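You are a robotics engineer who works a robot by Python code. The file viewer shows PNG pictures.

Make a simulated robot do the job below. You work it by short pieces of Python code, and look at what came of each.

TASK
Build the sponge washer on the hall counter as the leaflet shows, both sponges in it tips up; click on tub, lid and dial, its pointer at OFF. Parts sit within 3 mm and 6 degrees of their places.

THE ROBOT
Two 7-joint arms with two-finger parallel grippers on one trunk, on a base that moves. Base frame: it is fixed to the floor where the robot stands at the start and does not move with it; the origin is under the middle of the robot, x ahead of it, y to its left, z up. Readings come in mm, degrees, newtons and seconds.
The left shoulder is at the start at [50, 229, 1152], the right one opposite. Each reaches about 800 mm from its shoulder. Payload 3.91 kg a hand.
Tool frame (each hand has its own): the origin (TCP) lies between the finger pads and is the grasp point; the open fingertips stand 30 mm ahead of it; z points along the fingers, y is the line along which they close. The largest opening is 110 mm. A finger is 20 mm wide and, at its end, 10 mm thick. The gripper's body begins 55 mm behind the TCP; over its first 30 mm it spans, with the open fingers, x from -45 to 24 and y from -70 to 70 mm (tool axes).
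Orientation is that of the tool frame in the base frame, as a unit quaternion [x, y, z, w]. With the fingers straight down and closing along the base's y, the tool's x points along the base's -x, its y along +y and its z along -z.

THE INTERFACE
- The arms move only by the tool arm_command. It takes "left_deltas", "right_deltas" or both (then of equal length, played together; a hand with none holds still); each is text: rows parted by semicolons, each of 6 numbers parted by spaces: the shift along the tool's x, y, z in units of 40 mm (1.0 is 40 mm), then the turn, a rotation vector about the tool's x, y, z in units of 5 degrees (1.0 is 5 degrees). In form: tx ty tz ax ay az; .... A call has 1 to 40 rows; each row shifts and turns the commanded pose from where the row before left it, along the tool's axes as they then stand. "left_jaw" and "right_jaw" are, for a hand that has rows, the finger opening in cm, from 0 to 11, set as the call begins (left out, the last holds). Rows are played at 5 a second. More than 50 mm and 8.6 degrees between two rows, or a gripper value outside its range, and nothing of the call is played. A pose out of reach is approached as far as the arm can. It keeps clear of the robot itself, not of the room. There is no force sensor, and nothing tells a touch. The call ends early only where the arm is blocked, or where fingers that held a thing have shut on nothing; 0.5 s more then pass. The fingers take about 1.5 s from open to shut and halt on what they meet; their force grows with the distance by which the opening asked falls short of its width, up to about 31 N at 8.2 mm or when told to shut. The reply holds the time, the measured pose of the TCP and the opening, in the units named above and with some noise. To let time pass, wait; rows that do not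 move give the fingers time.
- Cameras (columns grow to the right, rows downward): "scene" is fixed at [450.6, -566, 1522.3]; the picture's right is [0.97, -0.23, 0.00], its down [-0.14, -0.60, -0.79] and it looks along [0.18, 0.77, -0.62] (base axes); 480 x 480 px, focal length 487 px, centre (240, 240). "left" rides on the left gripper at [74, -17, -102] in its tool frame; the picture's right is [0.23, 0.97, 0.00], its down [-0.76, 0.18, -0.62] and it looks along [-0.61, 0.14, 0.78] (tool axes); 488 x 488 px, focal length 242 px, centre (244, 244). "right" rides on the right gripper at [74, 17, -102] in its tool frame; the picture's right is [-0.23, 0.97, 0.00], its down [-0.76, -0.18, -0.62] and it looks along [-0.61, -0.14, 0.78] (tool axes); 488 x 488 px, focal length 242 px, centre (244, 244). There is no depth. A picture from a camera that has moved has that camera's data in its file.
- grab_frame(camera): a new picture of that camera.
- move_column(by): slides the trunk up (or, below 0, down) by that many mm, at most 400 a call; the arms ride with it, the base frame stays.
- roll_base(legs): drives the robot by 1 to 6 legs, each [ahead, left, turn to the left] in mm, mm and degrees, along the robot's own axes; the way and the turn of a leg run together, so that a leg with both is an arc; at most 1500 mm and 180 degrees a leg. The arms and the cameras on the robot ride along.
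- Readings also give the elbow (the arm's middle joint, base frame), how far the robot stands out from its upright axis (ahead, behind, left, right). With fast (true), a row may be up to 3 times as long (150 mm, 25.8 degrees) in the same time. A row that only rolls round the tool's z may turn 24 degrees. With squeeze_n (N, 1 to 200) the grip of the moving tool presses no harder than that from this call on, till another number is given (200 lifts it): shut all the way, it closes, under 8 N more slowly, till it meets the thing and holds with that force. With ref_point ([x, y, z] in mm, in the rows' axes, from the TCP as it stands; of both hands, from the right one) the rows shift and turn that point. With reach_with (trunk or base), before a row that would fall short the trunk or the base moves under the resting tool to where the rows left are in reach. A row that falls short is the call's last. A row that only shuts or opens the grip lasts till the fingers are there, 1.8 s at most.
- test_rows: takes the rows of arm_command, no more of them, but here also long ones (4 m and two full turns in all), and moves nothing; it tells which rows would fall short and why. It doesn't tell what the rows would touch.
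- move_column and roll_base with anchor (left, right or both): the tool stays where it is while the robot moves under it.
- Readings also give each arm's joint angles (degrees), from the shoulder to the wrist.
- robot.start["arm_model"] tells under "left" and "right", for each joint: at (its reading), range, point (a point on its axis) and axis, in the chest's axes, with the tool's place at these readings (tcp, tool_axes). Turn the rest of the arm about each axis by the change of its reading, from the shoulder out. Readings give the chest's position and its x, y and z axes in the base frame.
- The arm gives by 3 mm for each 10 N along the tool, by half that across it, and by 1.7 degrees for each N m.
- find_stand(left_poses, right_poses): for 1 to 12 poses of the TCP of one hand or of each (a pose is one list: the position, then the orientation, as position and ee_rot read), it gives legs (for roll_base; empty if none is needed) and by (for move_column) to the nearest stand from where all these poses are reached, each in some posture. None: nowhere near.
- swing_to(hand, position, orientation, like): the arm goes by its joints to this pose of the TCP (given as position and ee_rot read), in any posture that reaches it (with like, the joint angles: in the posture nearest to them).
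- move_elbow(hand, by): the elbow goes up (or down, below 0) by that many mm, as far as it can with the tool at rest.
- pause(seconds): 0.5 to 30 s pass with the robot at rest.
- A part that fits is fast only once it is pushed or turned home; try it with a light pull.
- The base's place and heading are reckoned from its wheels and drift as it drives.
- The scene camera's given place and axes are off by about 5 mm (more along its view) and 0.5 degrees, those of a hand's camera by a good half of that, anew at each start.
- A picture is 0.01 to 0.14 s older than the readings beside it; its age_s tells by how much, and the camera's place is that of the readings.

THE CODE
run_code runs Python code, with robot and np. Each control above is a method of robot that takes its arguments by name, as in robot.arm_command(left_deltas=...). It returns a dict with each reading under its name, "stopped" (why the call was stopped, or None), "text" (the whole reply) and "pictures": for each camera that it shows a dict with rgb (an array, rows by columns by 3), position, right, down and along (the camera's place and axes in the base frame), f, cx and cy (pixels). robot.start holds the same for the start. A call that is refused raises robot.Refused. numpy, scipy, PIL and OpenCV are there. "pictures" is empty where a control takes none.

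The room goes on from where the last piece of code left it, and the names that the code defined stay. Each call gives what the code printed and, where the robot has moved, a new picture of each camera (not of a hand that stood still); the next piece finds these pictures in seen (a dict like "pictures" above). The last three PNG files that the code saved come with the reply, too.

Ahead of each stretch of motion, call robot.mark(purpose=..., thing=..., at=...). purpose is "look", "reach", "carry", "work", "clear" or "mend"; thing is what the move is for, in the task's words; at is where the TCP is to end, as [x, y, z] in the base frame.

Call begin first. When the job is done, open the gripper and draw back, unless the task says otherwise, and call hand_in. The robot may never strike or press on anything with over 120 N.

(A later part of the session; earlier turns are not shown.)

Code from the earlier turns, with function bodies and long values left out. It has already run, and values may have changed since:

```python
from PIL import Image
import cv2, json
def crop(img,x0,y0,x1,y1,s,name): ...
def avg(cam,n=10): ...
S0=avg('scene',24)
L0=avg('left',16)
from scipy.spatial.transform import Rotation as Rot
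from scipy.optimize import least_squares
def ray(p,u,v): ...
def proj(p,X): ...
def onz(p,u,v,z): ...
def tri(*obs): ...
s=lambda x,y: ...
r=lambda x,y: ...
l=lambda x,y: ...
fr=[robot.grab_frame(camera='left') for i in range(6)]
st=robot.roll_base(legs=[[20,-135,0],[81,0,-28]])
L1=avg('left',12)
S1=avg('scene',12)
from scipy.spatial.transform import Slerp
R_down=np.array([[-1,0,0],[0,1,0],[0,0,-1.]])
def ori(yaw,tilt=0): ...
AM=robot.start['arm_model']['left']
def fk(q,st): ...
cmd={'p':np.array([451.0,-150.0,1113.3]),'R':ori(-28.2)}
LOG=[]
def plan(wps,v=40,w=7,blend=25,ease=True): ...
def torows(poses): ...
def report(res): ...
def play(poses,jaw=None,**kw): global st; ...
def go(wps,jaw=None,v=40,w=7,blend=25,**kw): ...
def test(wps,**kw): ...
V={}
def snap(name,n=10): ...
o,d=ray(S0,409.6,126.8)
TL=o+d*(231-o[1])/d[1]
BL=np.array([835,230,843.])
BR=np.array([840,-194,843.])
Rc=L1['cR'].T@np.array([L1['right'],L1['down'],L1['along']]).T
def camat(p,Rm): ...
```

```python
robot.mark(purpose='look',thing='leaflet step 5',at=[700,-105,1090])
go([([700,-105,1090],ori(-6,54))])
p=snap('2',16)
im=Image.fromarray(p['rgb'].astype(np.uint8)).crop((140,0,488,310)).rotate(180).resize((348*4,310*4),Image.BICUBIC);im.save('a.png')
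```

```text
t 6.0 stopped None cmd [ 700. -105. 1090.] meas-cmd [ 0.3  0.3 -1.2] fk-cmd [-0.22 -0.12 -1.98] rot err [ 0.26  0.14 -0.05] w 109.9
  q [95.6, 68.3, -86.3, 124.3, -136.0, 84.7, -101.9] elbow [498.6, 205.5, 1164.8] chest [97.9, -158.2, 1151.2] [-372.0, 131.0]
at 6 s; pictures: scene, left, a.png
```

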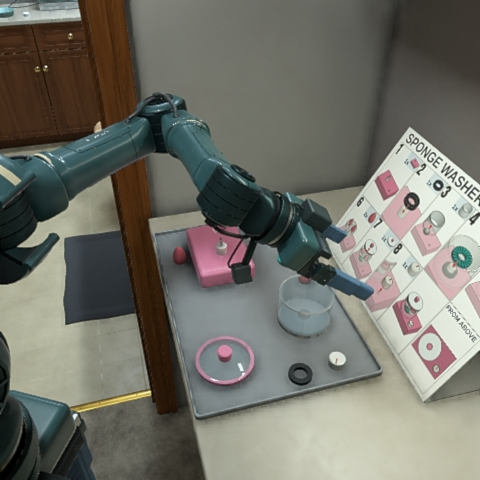

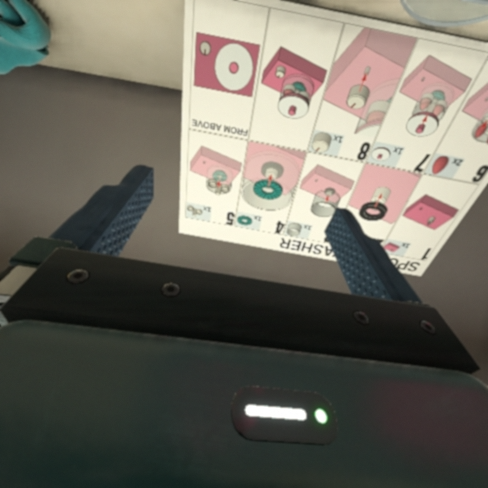

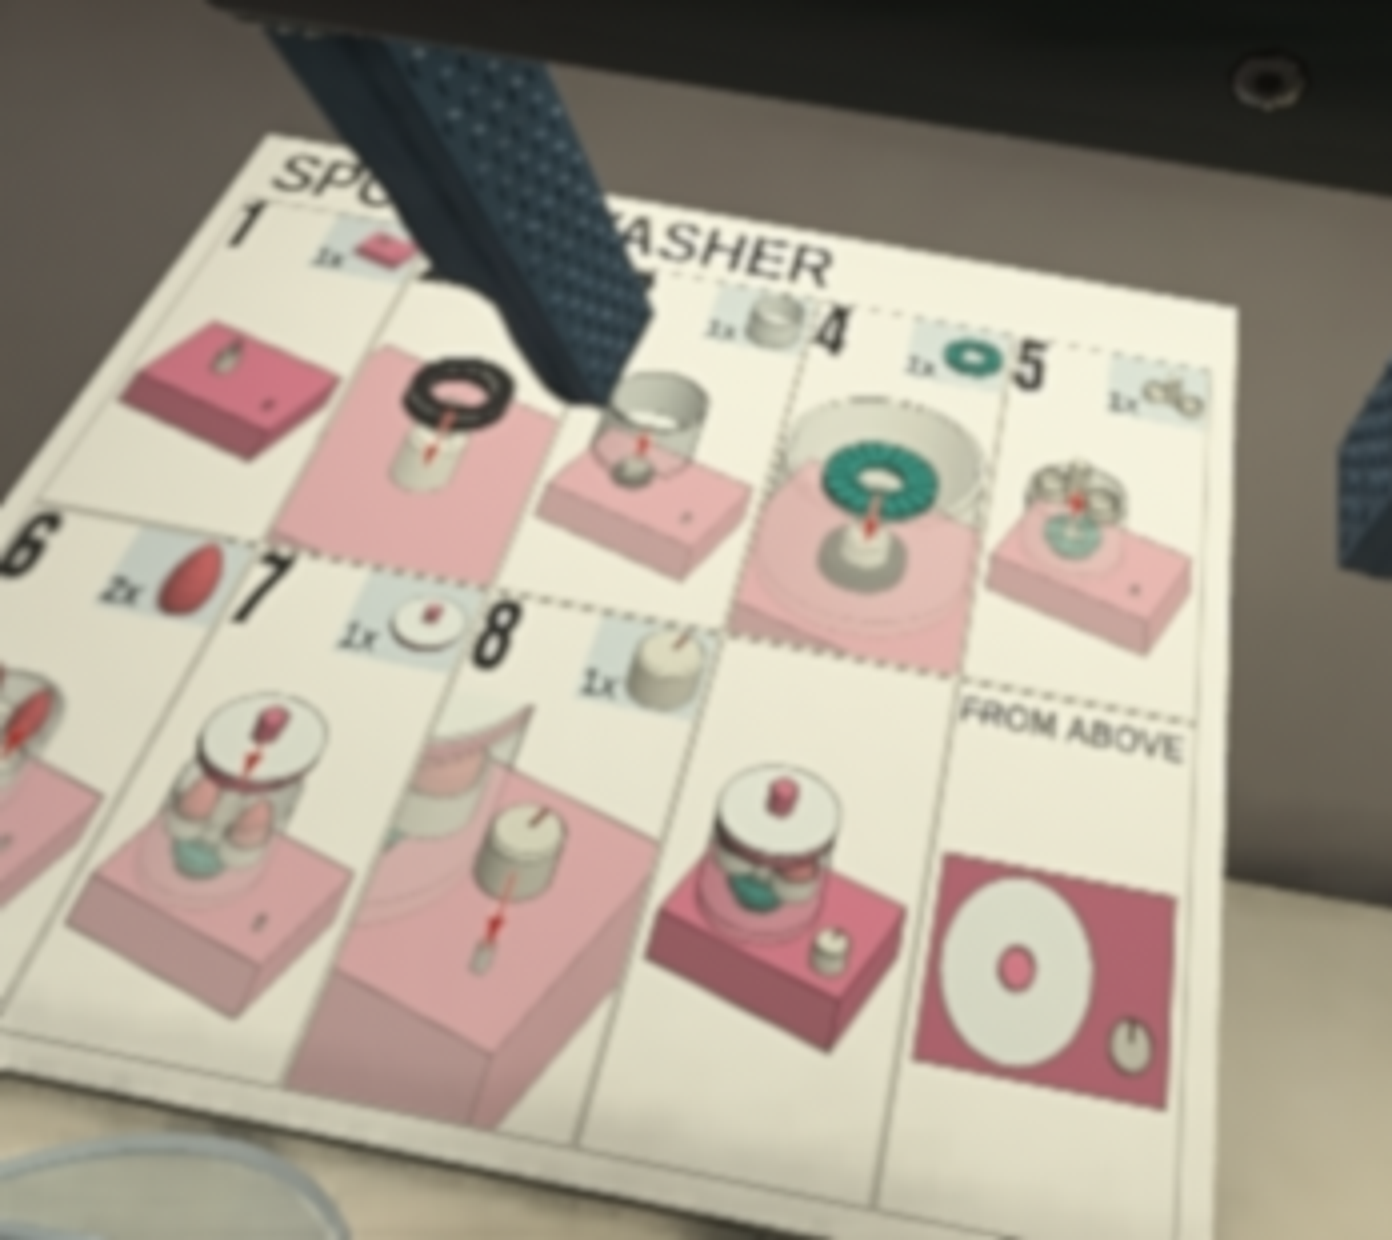

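```python
test([([659,-105,965],ori(65)),([659,-105,880],ori(65)),([659,-105,1000],ori(65)),([592,194,980],ori(65)),([592,194,915],ori(65))])
robot.mark(purpose='reach',thing='seal ring',at=[659,-105,880])
go([([659,-105,960],ori(65))],jaw=54,w=8)
p=snap('3',12)
print(cmd['R'].T@(p['position']-cmd['p']), V['2']['cR'].T@(V['2']['position']-V['2']['cp']))
crop(p['rgb'],0,0,488,330,3,'a.png')
```

```text
every row is in reach
t 9.0 stopped None cmd [ 659. -105.  960.] meas-cmd [-0.5 -2.2  1.4] fk-cmd [-1.06 -2.81  1.05] rot err [-0.13 -0.22  0.19] w 54.5
  q [80.1, 58.7, -77.0, 99.0, -94.5, 95.0, -47.1] elbow [524.1, 163.7, 1124.4] chest [97.9, -158.2, 1151.2] [-372.0, 131.0]
[  75.88  -18.28 -104.5 ] [  73.36  -15.88 -101.49]
at 9 s; pictures: scene, left, a.png
```

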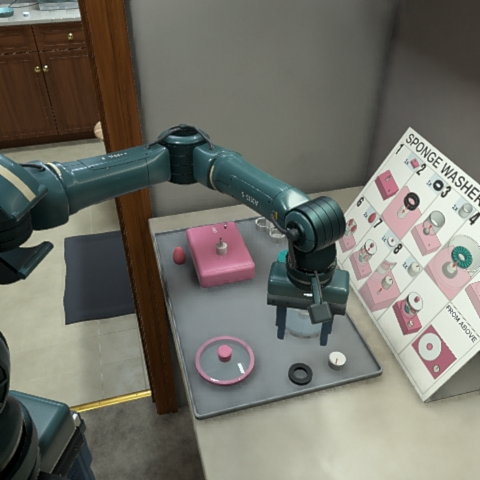

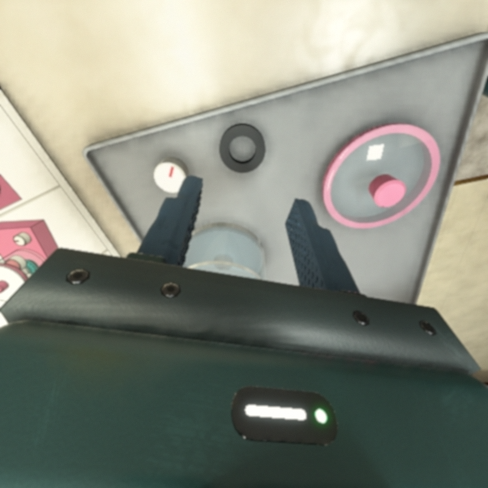

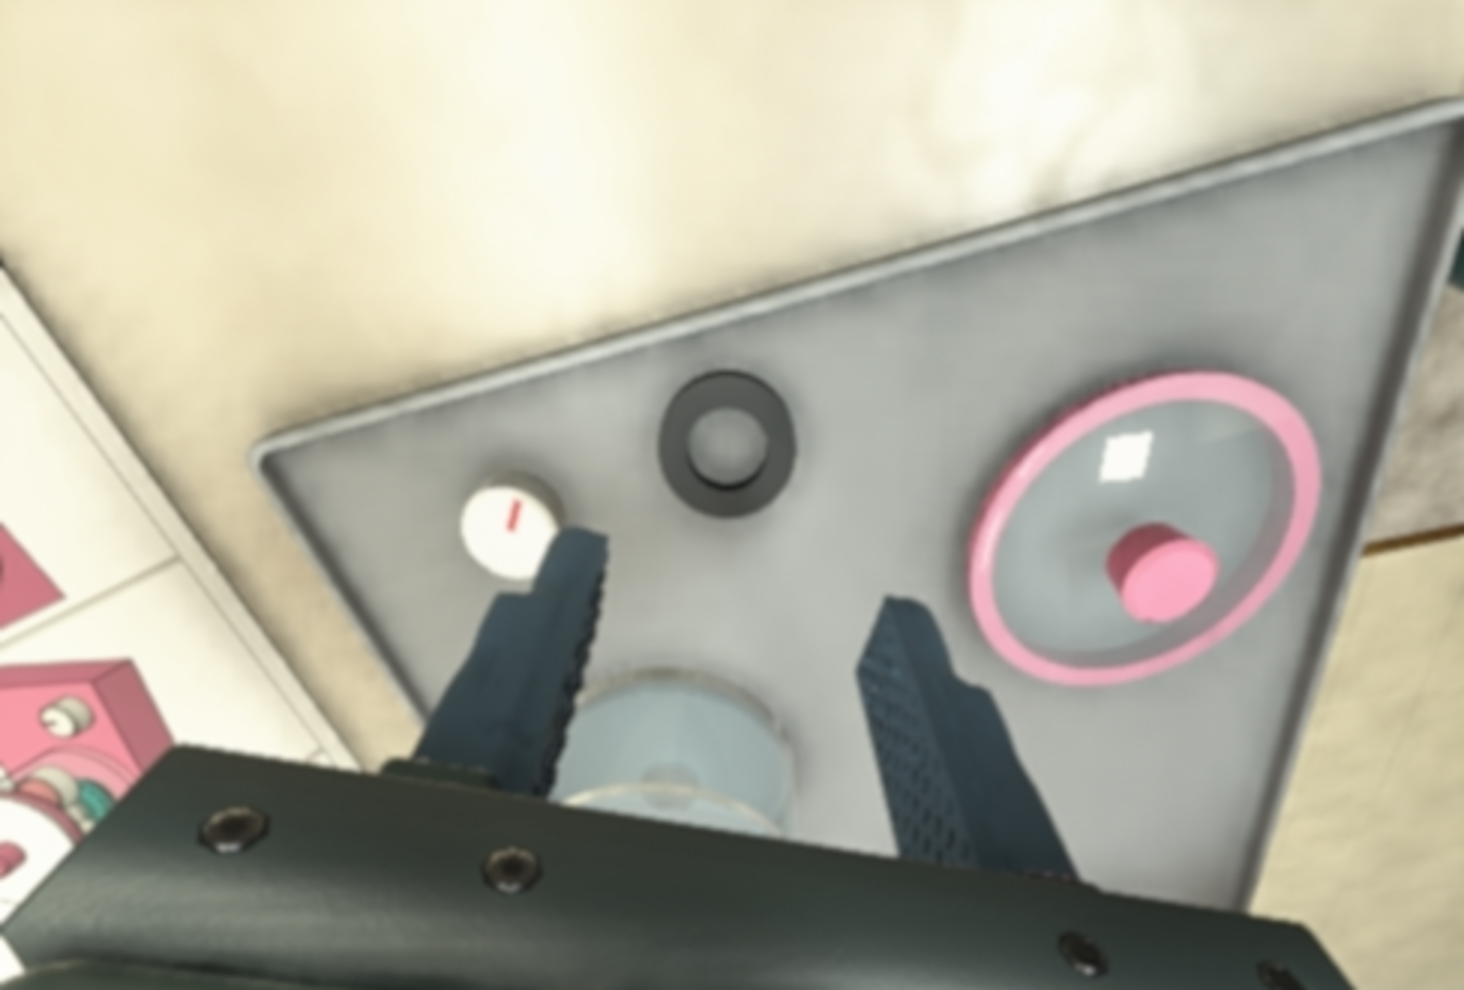

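```python
for k in ['1','2','3']:
    p=V[k];Rm=np.array([p['right'],p['down'],p['along']]).T@Rc.T
    pm=np.array(p['st']['left_position']);pf,Rf=fk(p['st']['left_joint angles'],p['st'])
    print(k,Rm.T@(p['position']-pm),Rm.T@(p['position']-pf),np.degrees(Rot.from_matrix(Rm@p['cR'].T).as_rotvec()),np.degrees(Rot.from_matrix(Rf@p['cR'].T).as_rotvec()))
def tiles(items,name,size=500,cols=3):
    """items: (img,cx,cy,half,[curves])"""
    rows=(len(items)+cols-1)//cols
    out=np.zeros((rows*size,min(cols,len(items))*size,3),np.uint8)
    for i,it in enumerate(items):
        img,cx,cy,h=it[:4];cx=int(round(cx));cy=int(round(cy));sc=size/(2*h)
        M=np.float32([[sc,0,(0.5-(cx-h))*sc-0.5],[0,sc,(0.5-(cy-h))*sc-0.5]])
        t=np.clip(cv2.warpAffine(np.asarray(img,np.float32),M,(size,size),flags=cv2.INTER_CUBIC),0,255).astype(np.uint8).copy()
        if len(it)>4:
            for j,c in enumerate(it[4]):
                col=[(255,255,0),(0,255,0),(0,200,255),(255,0,0),(255,0,255),(0,0,255)][j%6]
                for u,v in np.atleast_2d(c):
                    cv2.circle(t,(int(((u-(cx-h))*sc-.5)*16),int(((v-(cy-h))*sc-.5)*16)),20,col,-1,cv2.LINE_AA,4)
        cv2.putText(t,'%d,%d x%.2f'%(cx-h,cy-h,sc),(4,14),0,0.45,(255,255,0),1)
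        out[i//cols*size:(i//cols+1)*size,i%cols*size:(i%cols+1)*size]=t
    Image.fromarray(out).save(name)
gam=lambda im,g=0.6:255*(np.asarray(im)/255.)**g
def tips(w,x=10):
    return np.array([[sx*x,sy*(w/2+t),z] for sx in(-1,1) for sy in(-1,1) for t,z in((0,30),(10,30),(0,15),(0,0),(0,-15),(0,-30))])
c0=camat([0,0,0],np.eye(3));c0['position']=np.array([73.5,-17.3,-102.3])
tiles([(gam(V['1']['rgb']),130,205,50,[proj(c0,tips(110))]),(gam(V['1']['rgb']),365,245,50,[proj(c0,tips(110))]),(gam(V['3']['rgb']),180,215,50,[proj(c0,tips(54.5))]),(gam(V['3']['rgb']),320,240,50,[proj(c0,tips(54.5))])],'a.png',700,2)
its=[]
for k,w in [('1',110),('2',110),('3',54.5)]:
    p=V[k];X=np.array(p['st']['left_position'])+tips(w)@p['cR'].T;uv=proj(S0,X);its.append((gam(V['s'+k]['rgb']),*uv.mean(0),40,[uv]))
tiles(its,'b.png',700,2)
```

```text
1 [  72.64  -17.73 -102.51] [  72.67  -16.19 -103.82] [-0. -0. -0.] [-0.03  0.01  0.13]
2 [  72.79  -16.08 -102.25] [  71.88  -15.6  -102.33] [0.35 0.14 0.05] [0.24 0.08 0.07]
3 [  73.94  -17.95 -102.9 ] [  73.15  -18.21 -103.25] [-0.18 -0.1   0.12] [-0.19 -0.21  0.24]
at 9 s; pictures: a.png, b.png
```

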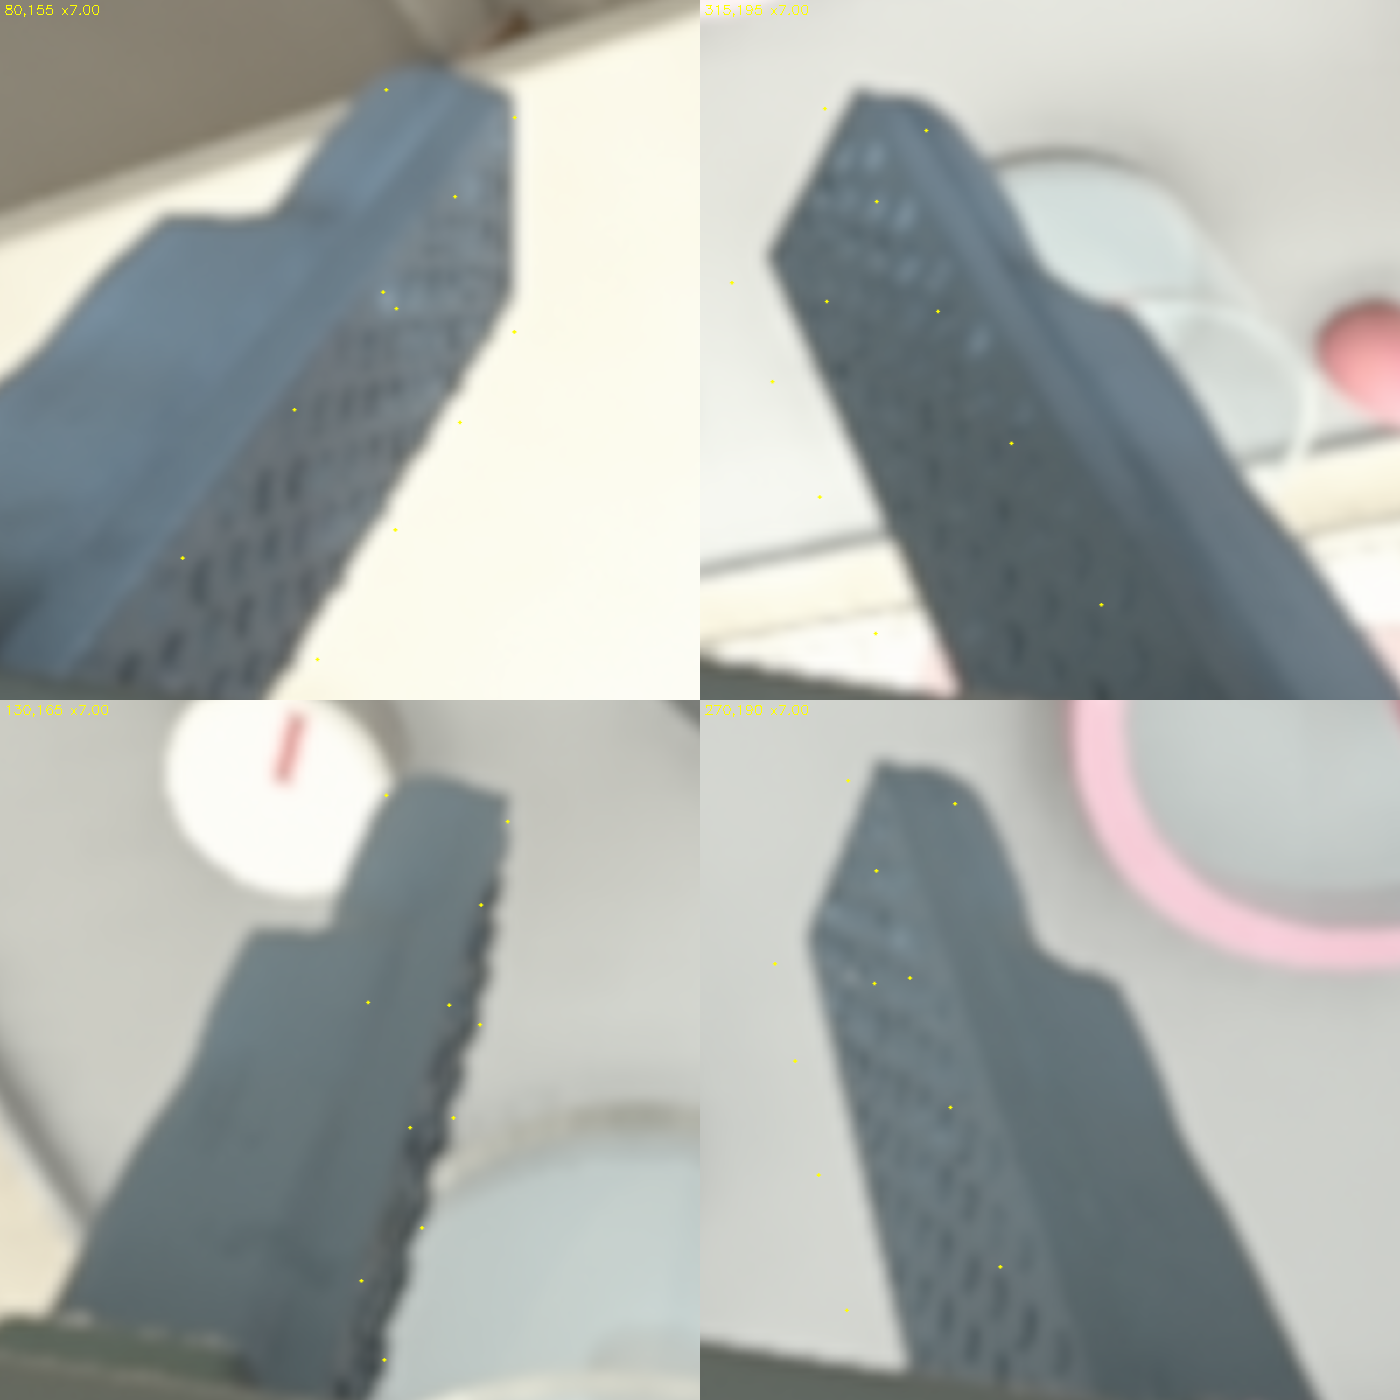

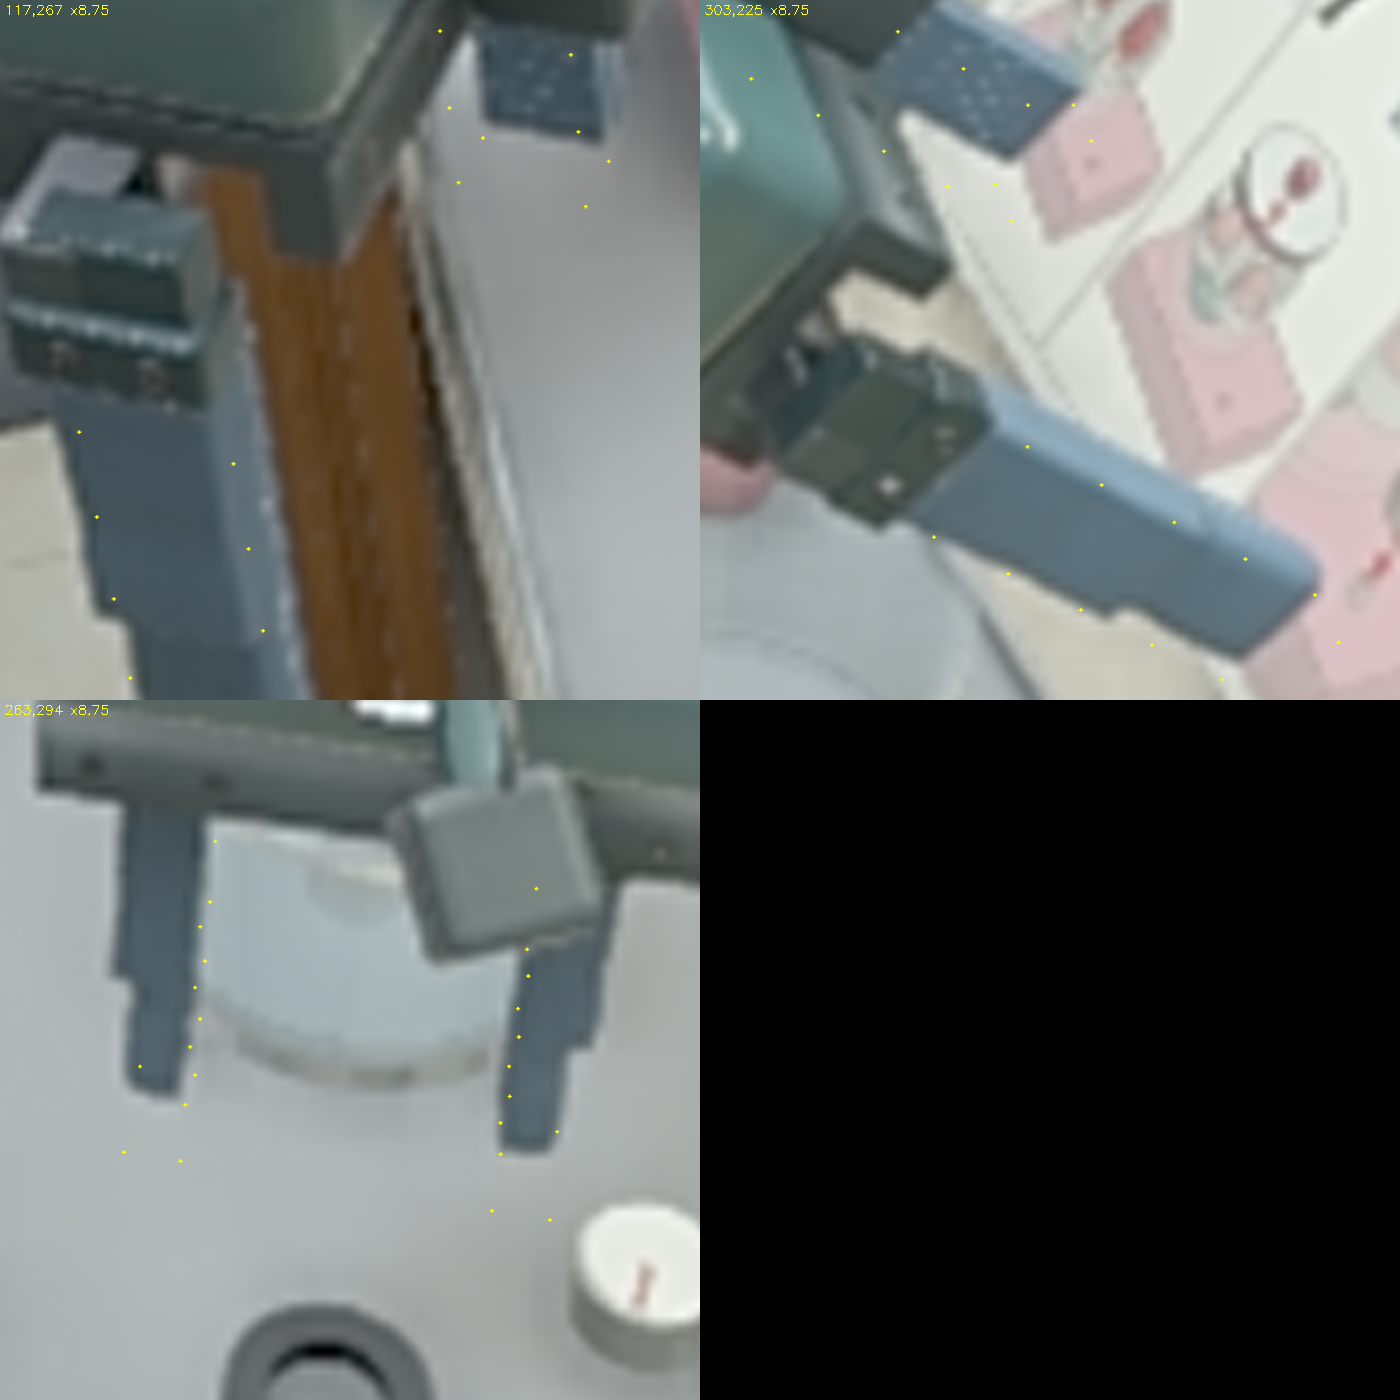

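```python
CAM0=np.array([73.3,-17.3,-102.5])
def toolpose(p):
    """fused reading of the tool pose for a snap"""
    Rcam=np.array([p['right'],p['down'],p['along']]).T@Rc.T
    pm=np.array(p['st']['left_position']);Rm=Rot.from_quat(p['st']['left_ee_rot']).as_matrix()
    pf,Rf=fk(p['st']['left_joint angles'],p['st'])
    Ra=Rot.from_matrix(np.array([Rcam,Rm,Rf])).mean().as_matrix()
    return (pm+(pf+np.array([.6,.7,.7]))+(p['position']-Ra@CAM0))/3,Ra
def mk(pos,A,f,c):return dict(position=pos,right=A[:,0],down=A[:,1],along=A[:,2],f=f,cx=c,cy=c)
rv=lambda d:Rot.from_rotvec(np.radians(d)).as_matrix()
Rc=Rot.from_matrix(Rc).as_matrix()
AS=Rot.from_matrix(np.array([S0['right'],S0['down'],S0['along']]).T).as_matrix()
sL=lambda x,y:('S',315+x/5,115+y/5); sT=lambda x,y:('S',145+x/5,200+y/5)
l1=lambda x,y:('1',60+x/3,60+y/3); l2=lambda x,y:('2',488-x/4,310-y/4); l3=lambda x,y:('3',x/3,y/3)
PTS={
'fa_knob':[sL(573,1159),l2(1016,968)],'fa_dial':[sL(604,1269),l2(1131,1046)],
'faTL':[sL(581,1046),l2(947,854)],'faTR':[sL(711,1218),l2(1176,898)],'faBR':[sL(601,1322),l2(1167,1110)],'faBL':[sL(484,1150),l2(912,1059),l3(65,596)],
'dot1':[sL(370,379),l2(267,404)],'TL':[sL(473,58),l2(267,133)],'k9':[sL(510,921),l2(782,797)],'k7':[sL(284,654),l2(271,724)],'d4':[sL(733,712),l2(880,480)],
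'c9':[sL(455,1101),l2(830,1053),l3(132,659)],'BL':[sL(46,635),l1(1200,605)],
'sp6a':[sL(178,538),l1(1206,728)],
'knob':[sT(399,753),l1(784,342),l3(1169,581)],'seal':[sT(777,863),l1(698,517),l3(728,449)],'dial':[sT(961,792),l1(725,599),l3(511,533)],
'disc':[('S',170+120.5,205+52.6),l1(1176,515)],
'trayFR':[sT(1180,851),l3(258,455)],
}
FING=[('H',110,1,-1,153.3,168.6),('H',110,-1,-1,153.4,197.4),('H',110,1,1,337.6,207.6),('H',110,-1,1,324.7,231.6),('H',54.5,1,-1,202.9,178.7),('H',54.5,1,1,295.4,198.6),('H',54.5,-1,1,285.4,223.7),
('1',110,1,1,117+484/8.75,267+124/8.75),('1',110,-1,1,117+603/8.75,267+145/8.75),('2',110,1,1,303+312/8.75,225+162/8.75),('2',110,-1,1,303+381/8.75,225+96/8.75),('3',54.5,1,1,263+178/8.75,294+398/8.75),('3',54.5,1,-1,263+500/8.75,294+452/8.75)]
CIRC={}  # name -> dict(init=[x,y,z,r], obs=[(view,uv array)])
CAL={}
def BA(verbose=True):
    views=sorted({o[0] for v in PTS.values() for o in v if o[0]!='S'}|{o[0] for c in CIRC.values() for o in c['obs'] if o[0]!='S'})
    TP={k:toolpose(V[k]) for k in views};names=list(PTS);cn=list(CIRC)
    def unpack(x):
        hp=CAM0+x[0:3];hR=rv(x[3:6])@Rc
        cams={'S':mk(S0['position']+x[6:9],rv(x[9:12])@AS,S0['f'],240),'H':mk(hp,hR,241.8,244)};T={}
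        for i,k in enumerate(views):
            y=x[15+6*i:21+6*i];p=TP[k][0]+y[:3];Rm=rv(y[3:])@TP[k][1];T[k]=(p,Rm);cams[k]=mk(p+Rm@hp,Rm@hR,241.8,244)
        return cams,T
    n0=15+6*len(views);x0=np.zeros(n0);cams,T=unpack(x0)
    x0=np.r_[x0,np.concatenate([tri(*[(cams[k],u,v) for k,u,v in PTS[n]])[0] for n in names])];n1=len(x0)
    if cn:x0=np.r_[x0,np.concatenate([CIRC[n]['init'] for n in cn])]
    def f(x,show=False):
        cams,T=unpack(x)
        r=[x[0:3]/2.5,x[3:6]/.35,x[6:9]/8,x[9:12]/.6,x[12:15]/np.array([.7,.7,.5])]
        for i in range(len(views)):r+=[x[15+6*i:18+6*i]/.35,x[18+6*i:21+6*i]/.06]
        for i,n in enumerate(names):
            X=x[n0+3*i:n0+3*i+3];e=np.concatenate([proj(cams[k],X)-[u,v] for k,u,v in PTS[n]]);r.append(e/.4)
            if show:print(n,X,e)
        for k,w,sx,sy,u,v in FING:
            X=np.array([sx*(10+x[12]),sy*(w/2+x[13]),30+x[14]])
            e=(proj(cams['H'],X) if k=='H' else proj(cams['S'],T[k][0]+T[k][1]@X))-[u,v];r.append(e/.5)
            if show:print('f',k,e)
        for i,n in enumerate(cn):
            c=x[n1+4*i:n1+4*i+4];es=[]
            for k,uv in CIRC[n]['obs']:
                e=circres(cams[k],uv,c);r.append(e/.25*np.sqrt(5/max(len(e),20)));es.append('%s:%.2f'%(k,np.sqrt((e**2).mean())))
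            if show or show is None:print(n,c,es)
        return np.concatenate(r)
    so=least_squares(f,x0,loss='soft_l1',f_scale=2);x=so.x
    f(x,True if verbose else None);sd=np.sqrt(np.diag(np.linalg.inv(so.jac.T@so.jac)))
    print('hand',x[:6],sd[:6],'\nscene',x[6:12],'finger',x[12:15])
    for i,k in enumerate(views):print(' view',k,x[15+6*i:21+6*i])
    cams,T=unpack(x);CAL.update(cams=cams,T=T,pts={n:x[n0+3*i:n0+3*i+3] for i,n in enumerate(names)},circ={n:x[n1+4*i:n1+4*i+4] for i,n in enumerate(cn)},sd={n:sd[n1+4*i:n1+4*i+4] for i,n in enumerate(cn)})
    for n in cn:CIRC[n]['init']=CAL['circ'][n]
def circ(c,n=72,a0=0,a1=360):
    a=np.radians(np.linspace(a0,a1,n,endpoint=False));return np.c_[c[0]+c[3]*np.cos(a),c[1]+c[3]*np.sin(a),np.full(n,c[2])]
def circres(cam,uv,c):
    d=cam['along']+np.outer((uv[:,0]-cam['cx'])/cam['f'],cam['right'])+np.outer((uv[:,1]-cam['cy'])/cam['f'],cam['down'])
    X=cam['position']+d*((c[2]-cam['position'][2])/d[:,2])[:,None]
    a=np.arctan2(X[:,1]-c[1],X[:,0]-c[0]);pt=lambda a:proj(cam,np.c_[c[0]+c[3]*np.cos(a),c[1]+c[3]*np.sin(a),np.full(len(a),c[2])])
    p0=pt(a);t=pt(a+.01)-pt(a-.01);t/=np.linalg.norm(t,axis=1)[:,None]
    return (uv[:,0]-p0[:,0])*t[:,1]-(uv[:,1]-p0[:,1])*t[:,0]
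def cam(k):
    if k in CAL['cams']:return CAL['cams'][k]
    if k[0]=='s':return CAL['cams']['S']
    p,Rm=toolpose(V[k]);h=CAL['cams']['H'];return mk(p+Rm@h['position'],Rm@np.array([h['right'],h['down'],h['along']]).T,241.8,244)
V['S']=S0
BA()
```

```text
fa_knob [ 865.76 -146.84  900.64] [ 0.1  -0.24 -0.06 -0.14]
fa_dial [ 859.03 -181.74  890.3 ] [ 0.1  -0.18 -0.05 -0.1 ]
faTL [ 877.18 -121.37  922.77] [-0.1   0.36  0.1   0.21]
faTR [ 879.57 -192.68  922.09] [-0.13  0.33  0.09  0.2 ]
faBR [ 854.12 -193.1   878.93] [-0.07  0.11  0.03  0.06]
faBL [ 853.82 -121.35  878.33] [ 0.32 -0.22 -0.31 -0.16  0.13  0.16]
dot1 [ 920.04  148.26 1007.94] [-0.03 -0.05 -0.03 -0.03]
TL [ 977.01  214.79 1107.4 ] [0. 0. 0. 0.]
k9 [880.15 -68.02 928.06] [-0.02  0.1   0.03  0.06]
k7 [871.61  90.42 923.62] [-0.05 -0.26 -0.09 -0.14]
d4 [ 931.97  -75.75 1019.26] [-0.02 -0.25 -0.12 -0.19]
c9 [854.83 -97.36 874.54] [-0.75  0.26  0.56  0.01 -0.52 -0.13]
BL [825.99 208.08 849.78] [ 0.   -0.07 -0.04 -0.04]
sp6a [866.16 179.13 917.82] [-0.   -0.25 -0.13 -0.11]
knob [544.53 -61.88 878.36] [ 0.49 -0.04 -0.4  -0.39  0.05  0.23]
seal [ 660.34 -114.74  851.86] [0.08 0.39 0.22 0.29 0.13 0.06]
dial [ 728.01 -106.48  859.35] [ 0.2   0.29  0.62  0.62  0.25 -0.13]
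disc [735.   170.55 852.22] [-0.01  0.09  0.05  0.05]
trayFR [ 791.95 -141.34  854.22] [ 0.07 -0.07  0.03 -0.04]
f H [ 0.08 -0.24]
f H [0.13 0.22]
f H [-0.29  0.02]
f H [-0.22 -0.31]
f H [-0.26  0.17]
f H [0.14 0.1 ]
f H [ 0.02 -0.1 ]
f 1 [ 0.1  -0.28]
f 1 [-0.07 -0.13]
f 2 [-0.35  0.5 ]
f 2 [ 0.27 -0.41]
f 3 [-0.13  0.19]
f 3 [-0.29 -0.22]
hand [-1.42 -0.83 -0.08 -0.07 -0.39  0.25] [0.63 0.36 0.49 0.1  0.19 0.1 ] 
scene [-3.41 -9.97  2.47 -0.31 -0.07  0.17] finger [-0.6   1.2  -0.11]
 view 1 [ 0.03 -0.08 -0.05 -0.01 -0.02  0.01]
 view 2 [-0.    0.06 -0.12 -0.    0.02  0.  ]
 view 3 [-0.02  0.03  0.18  0.01  0.   -0.03]
at 9 s; pictures: none, as the robot has not moved
```

```python
from scipy.ndimage import map_coordinates
def edges(k,c,a0=0,a1=360,n=48,s=2.0,pol=0,cm=None,wv=None,ridge=False):
    cm=cm or cam(k);img=np.asarray(V[k]['rgb'],float)
    p0=proj(cm,circ(c,n,a0,a1));c2=np.array(c,float);c2[3]+=.2
    t=proj(cm,circ(c,n,a0+1,a1+1))-proj(cm,circ(c,n,a0-1,a1-1));t/=np.linalg.norm(t,axis=1)[:,None]
    nn=np.c_[t[:,1],-t[:,0]];nn*=np.sign(((proj(cm,circ(c2,n,a0,a1))-p0)*nn).sum(1))[:,None]
    ds=np.arange(-s-.5,s+.51,.1);q=p0[:,None]+ds[None,:,None]*nn[:,None]
    pr=sum(np.stack([map_coordinates(img[...,ch],[q[...,1]-.5+o*t[:,1:2],q[...,0]-.5+o*t[:,0:1]],order=3,mode='nearest') for ch in range(3)],-1) for o in(-.6,0,.6))/3
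    g=pr[:,10:]-pr[:,:-10]
    if ridge:g=pr[:,5:-5]
    g=np.linalg.norm(g,axis=-1) if pol==0 else pol*(g@(np.ones(3)/3 if wv is None else np.array(wv,float)))
    j=g.argmax(1);ok=(j>0)&(j<g.shape[1]-1)&(p0.min(1)>3)&(p0.max(1)<img.shape[0]-3)
    return (p0+ds[5:-5][j][:,None]*nn)[ok]
def ang(k,c):
    d=cam(k)['position'][:2]-np.array(c[:2]);return np.degrees(np.arctan2(d[1],d[0]))
def addc(name,k,c=None,side='all',half=80,**kw):
    if name not in CIRC:CIRC[name]=dict(init=np.array(c,float),obs=[])
    c=CIRC[name]['init'] if c is None else c;a=ang(k,c)
    a0,a1={'all':(0,360),'near':(a-half,a+half),'far':(a+180-half,a+180+half)}[side] if isinstance(side,str) else side
    uv=edges(k,c,a0,a1,**kw);CIRC[name]['obs'].append((k if k[0]!='s' else 'S',uv));return uv
def show(names,ks,h,name='a.png',size=500,g=.7,extra=[]):
    its=[]
    for ns in names:
        for k in ks:
            cs=[CIRC[n]['init'] if isinstance(n,str) else n for n in ns];uv=[proj(cam(k),circ(c,36)) for c in cs];al=np.concatenate(uv)
            its.append((gam(V[k]['rgb'],g),*((al.max(0)+al.min(0))/2),int((al.max(0)-al.min(0)).max()/2*h)+2,uv))
    tiles(its,name,size,len(ks))
show([[[660.3,-114.7,852,20],[660.3,-114.7,852,11.5],[660.3,-114.7,847,20],[660.3,-114.7,847,11.5]],[[728,-106.5,860,14],[728,-106.5,847,14]],[[544.5,-61.9,878.4,12],[544.5,-61.9,860,50],[544.5,-61.9,860,43]]],['S','1','3'],1.2)
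```

```text
at 9 s; pictures: a.png
```

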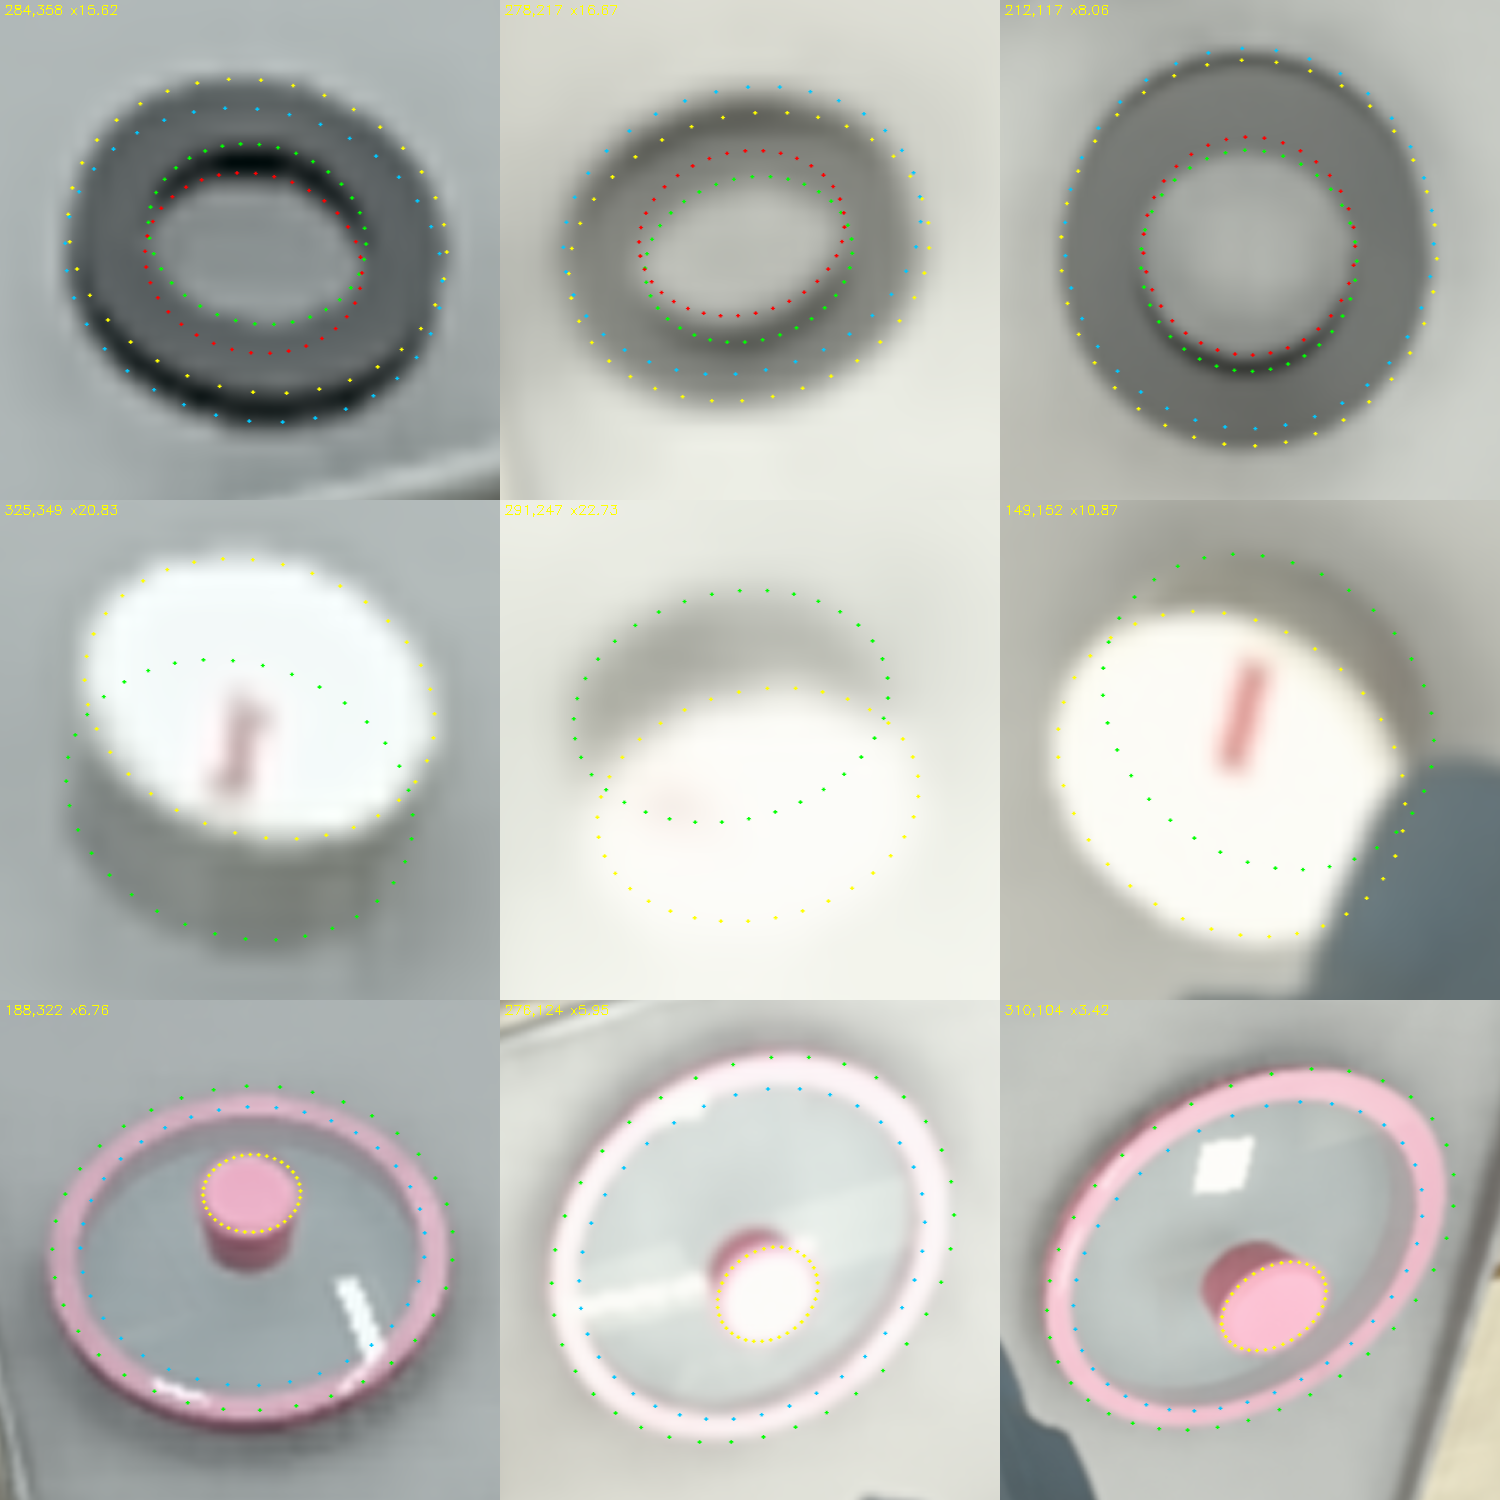

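```python
go([([660.5,-113.7,915],ori(65)),([660.5,-113.7,879],ori(65))],v=30)
p=snap('4');print(toolpose(p)[0])
show([[[660.3,-114.7,852,20],[660.3,-114.7,852,11.5],[660.3,-114.7,846,20],[660.3,-114.7,846,11.5]],[[728,-106.5,860,14],[728,-106.5,846,14]],[[544.5,-61.9,878.4,12],[544.5,-61.9,856.5,50],[544.5,-61.9,856.5,43]]],['s4','4'],1.6)
```

```text
t 10.3 stopped None cmd [ 660.5 -113.7  879. ] meas-cmd [ 1.5 -1.6  4.1] fk-cmd [ 0.11 -2.07  3.29] rot err [-0.16  0.04  0.19] w 54.5
  q [73.9, 56.4, -82.4, 95.6, -99.4, 84.9, -47.8] elbow [526.6, 153.5, 1100.7] chest [97.5, -158.4, 1150.8] [-372.0, 131.0]
[ 661.28 -114.93  883.35]
at 10 s; pictures: scene, left, a.png
```

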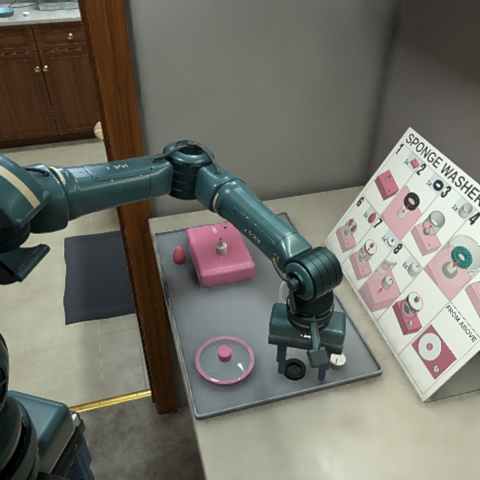

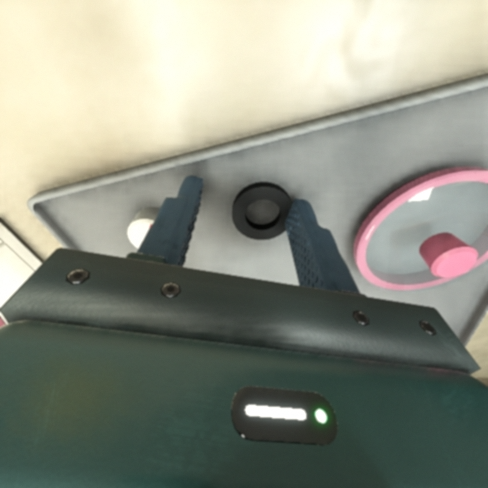

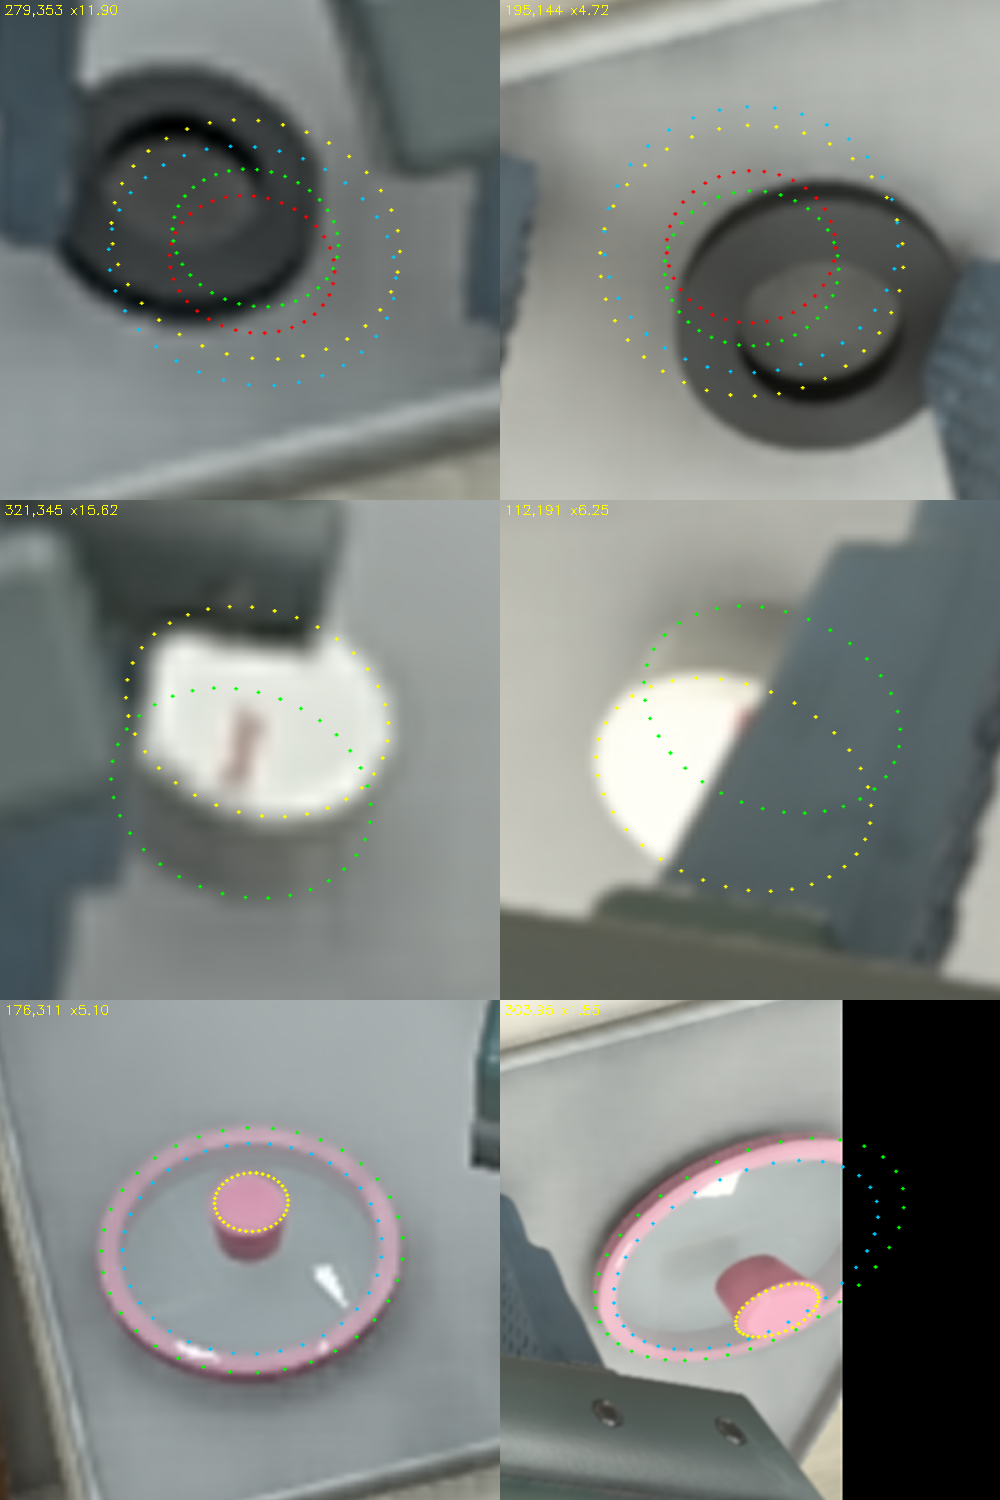

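```python
c=onz(cam('4'),195+320/4.72,144+333/4.72,852);print(c,onz(cam('S'),279+180/11.9,353+180/11.9,852))
def fitc(obs,c,free=(0,1)):
    """obs: list of (cam,uv,dz,r) sharing one axis; c=[x,y,z]"""
    c=np.array(c,float)
    def f(x):
        cc=c.copy();cc[list(free)]=x
        return np.concatenate([circres(cm,uv,[cc[0],cc[1],cc[2]+dz,r+(cc[3] if len(cc)>3 else 0)]) for cm,uv,dz,r in obs])
    so=least_squares(f,c[list(free)],loss='soft_l1',f_scale=.3);c[list(free)]=so.x
    return c,np.sqrt((so.fun**2).mean())
def ob(k,c,dz,r,side='all',half=70,cm=None,**kw):
    cm=cm or cam(k);cc=[c[0],c[1],c[2]+dz,r];d=cm['position'][:2]-np.array(cc[:2]);a=np.degrees(np.arctan2(d[1],d[0]))
    a0,a1={'all':(0,360),'near':(a-half,a+half),'far':(a+180-half,a+180+half)}[side] if isinstance(side,str) else (a+side[0],a+side[1])
    return (cm,edges(k,cc,a0,a1,cm=cm,**kw),dz,r)
for i in range(2):
    c,e=fitc([ob('4',c,0,20,'far',50,pol=1),ob('4',c,-6,20,'near',50,pol=1),ob('4',c,0,11.5,'far',60,pol=1),ob('4',c,0,11.5,'near',60,pol=-1)],c);print(c,e)
seal=c
show([[[*c,20],[*c,11.5],[c[0],c[1],846,20],[c[0],c[1],846,11.5]]],['s4','4'],1.6,size=700)
d=np.abs(V['s4']['rgb']-S0['rgb']).max(-1);d3=np.abs(V['s3']['rgb']-S0['rgb']).max(-1)
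Image.fromarray(np.clip(np.c_[d3,d]*3,0,255).astype(np.uint8)).resize((1440,720)).save('b.png')
```

```text
[ 652.98 -103.54  852.  ] [ 653.1  -103.13  852.  ]
[ 653.09 -102.98  852.  ] 0.2051166618030455
[ 653.09 -102.97  852.  ] 0.21468091932480665
at 10 s; pictures: a.png, b.png
```

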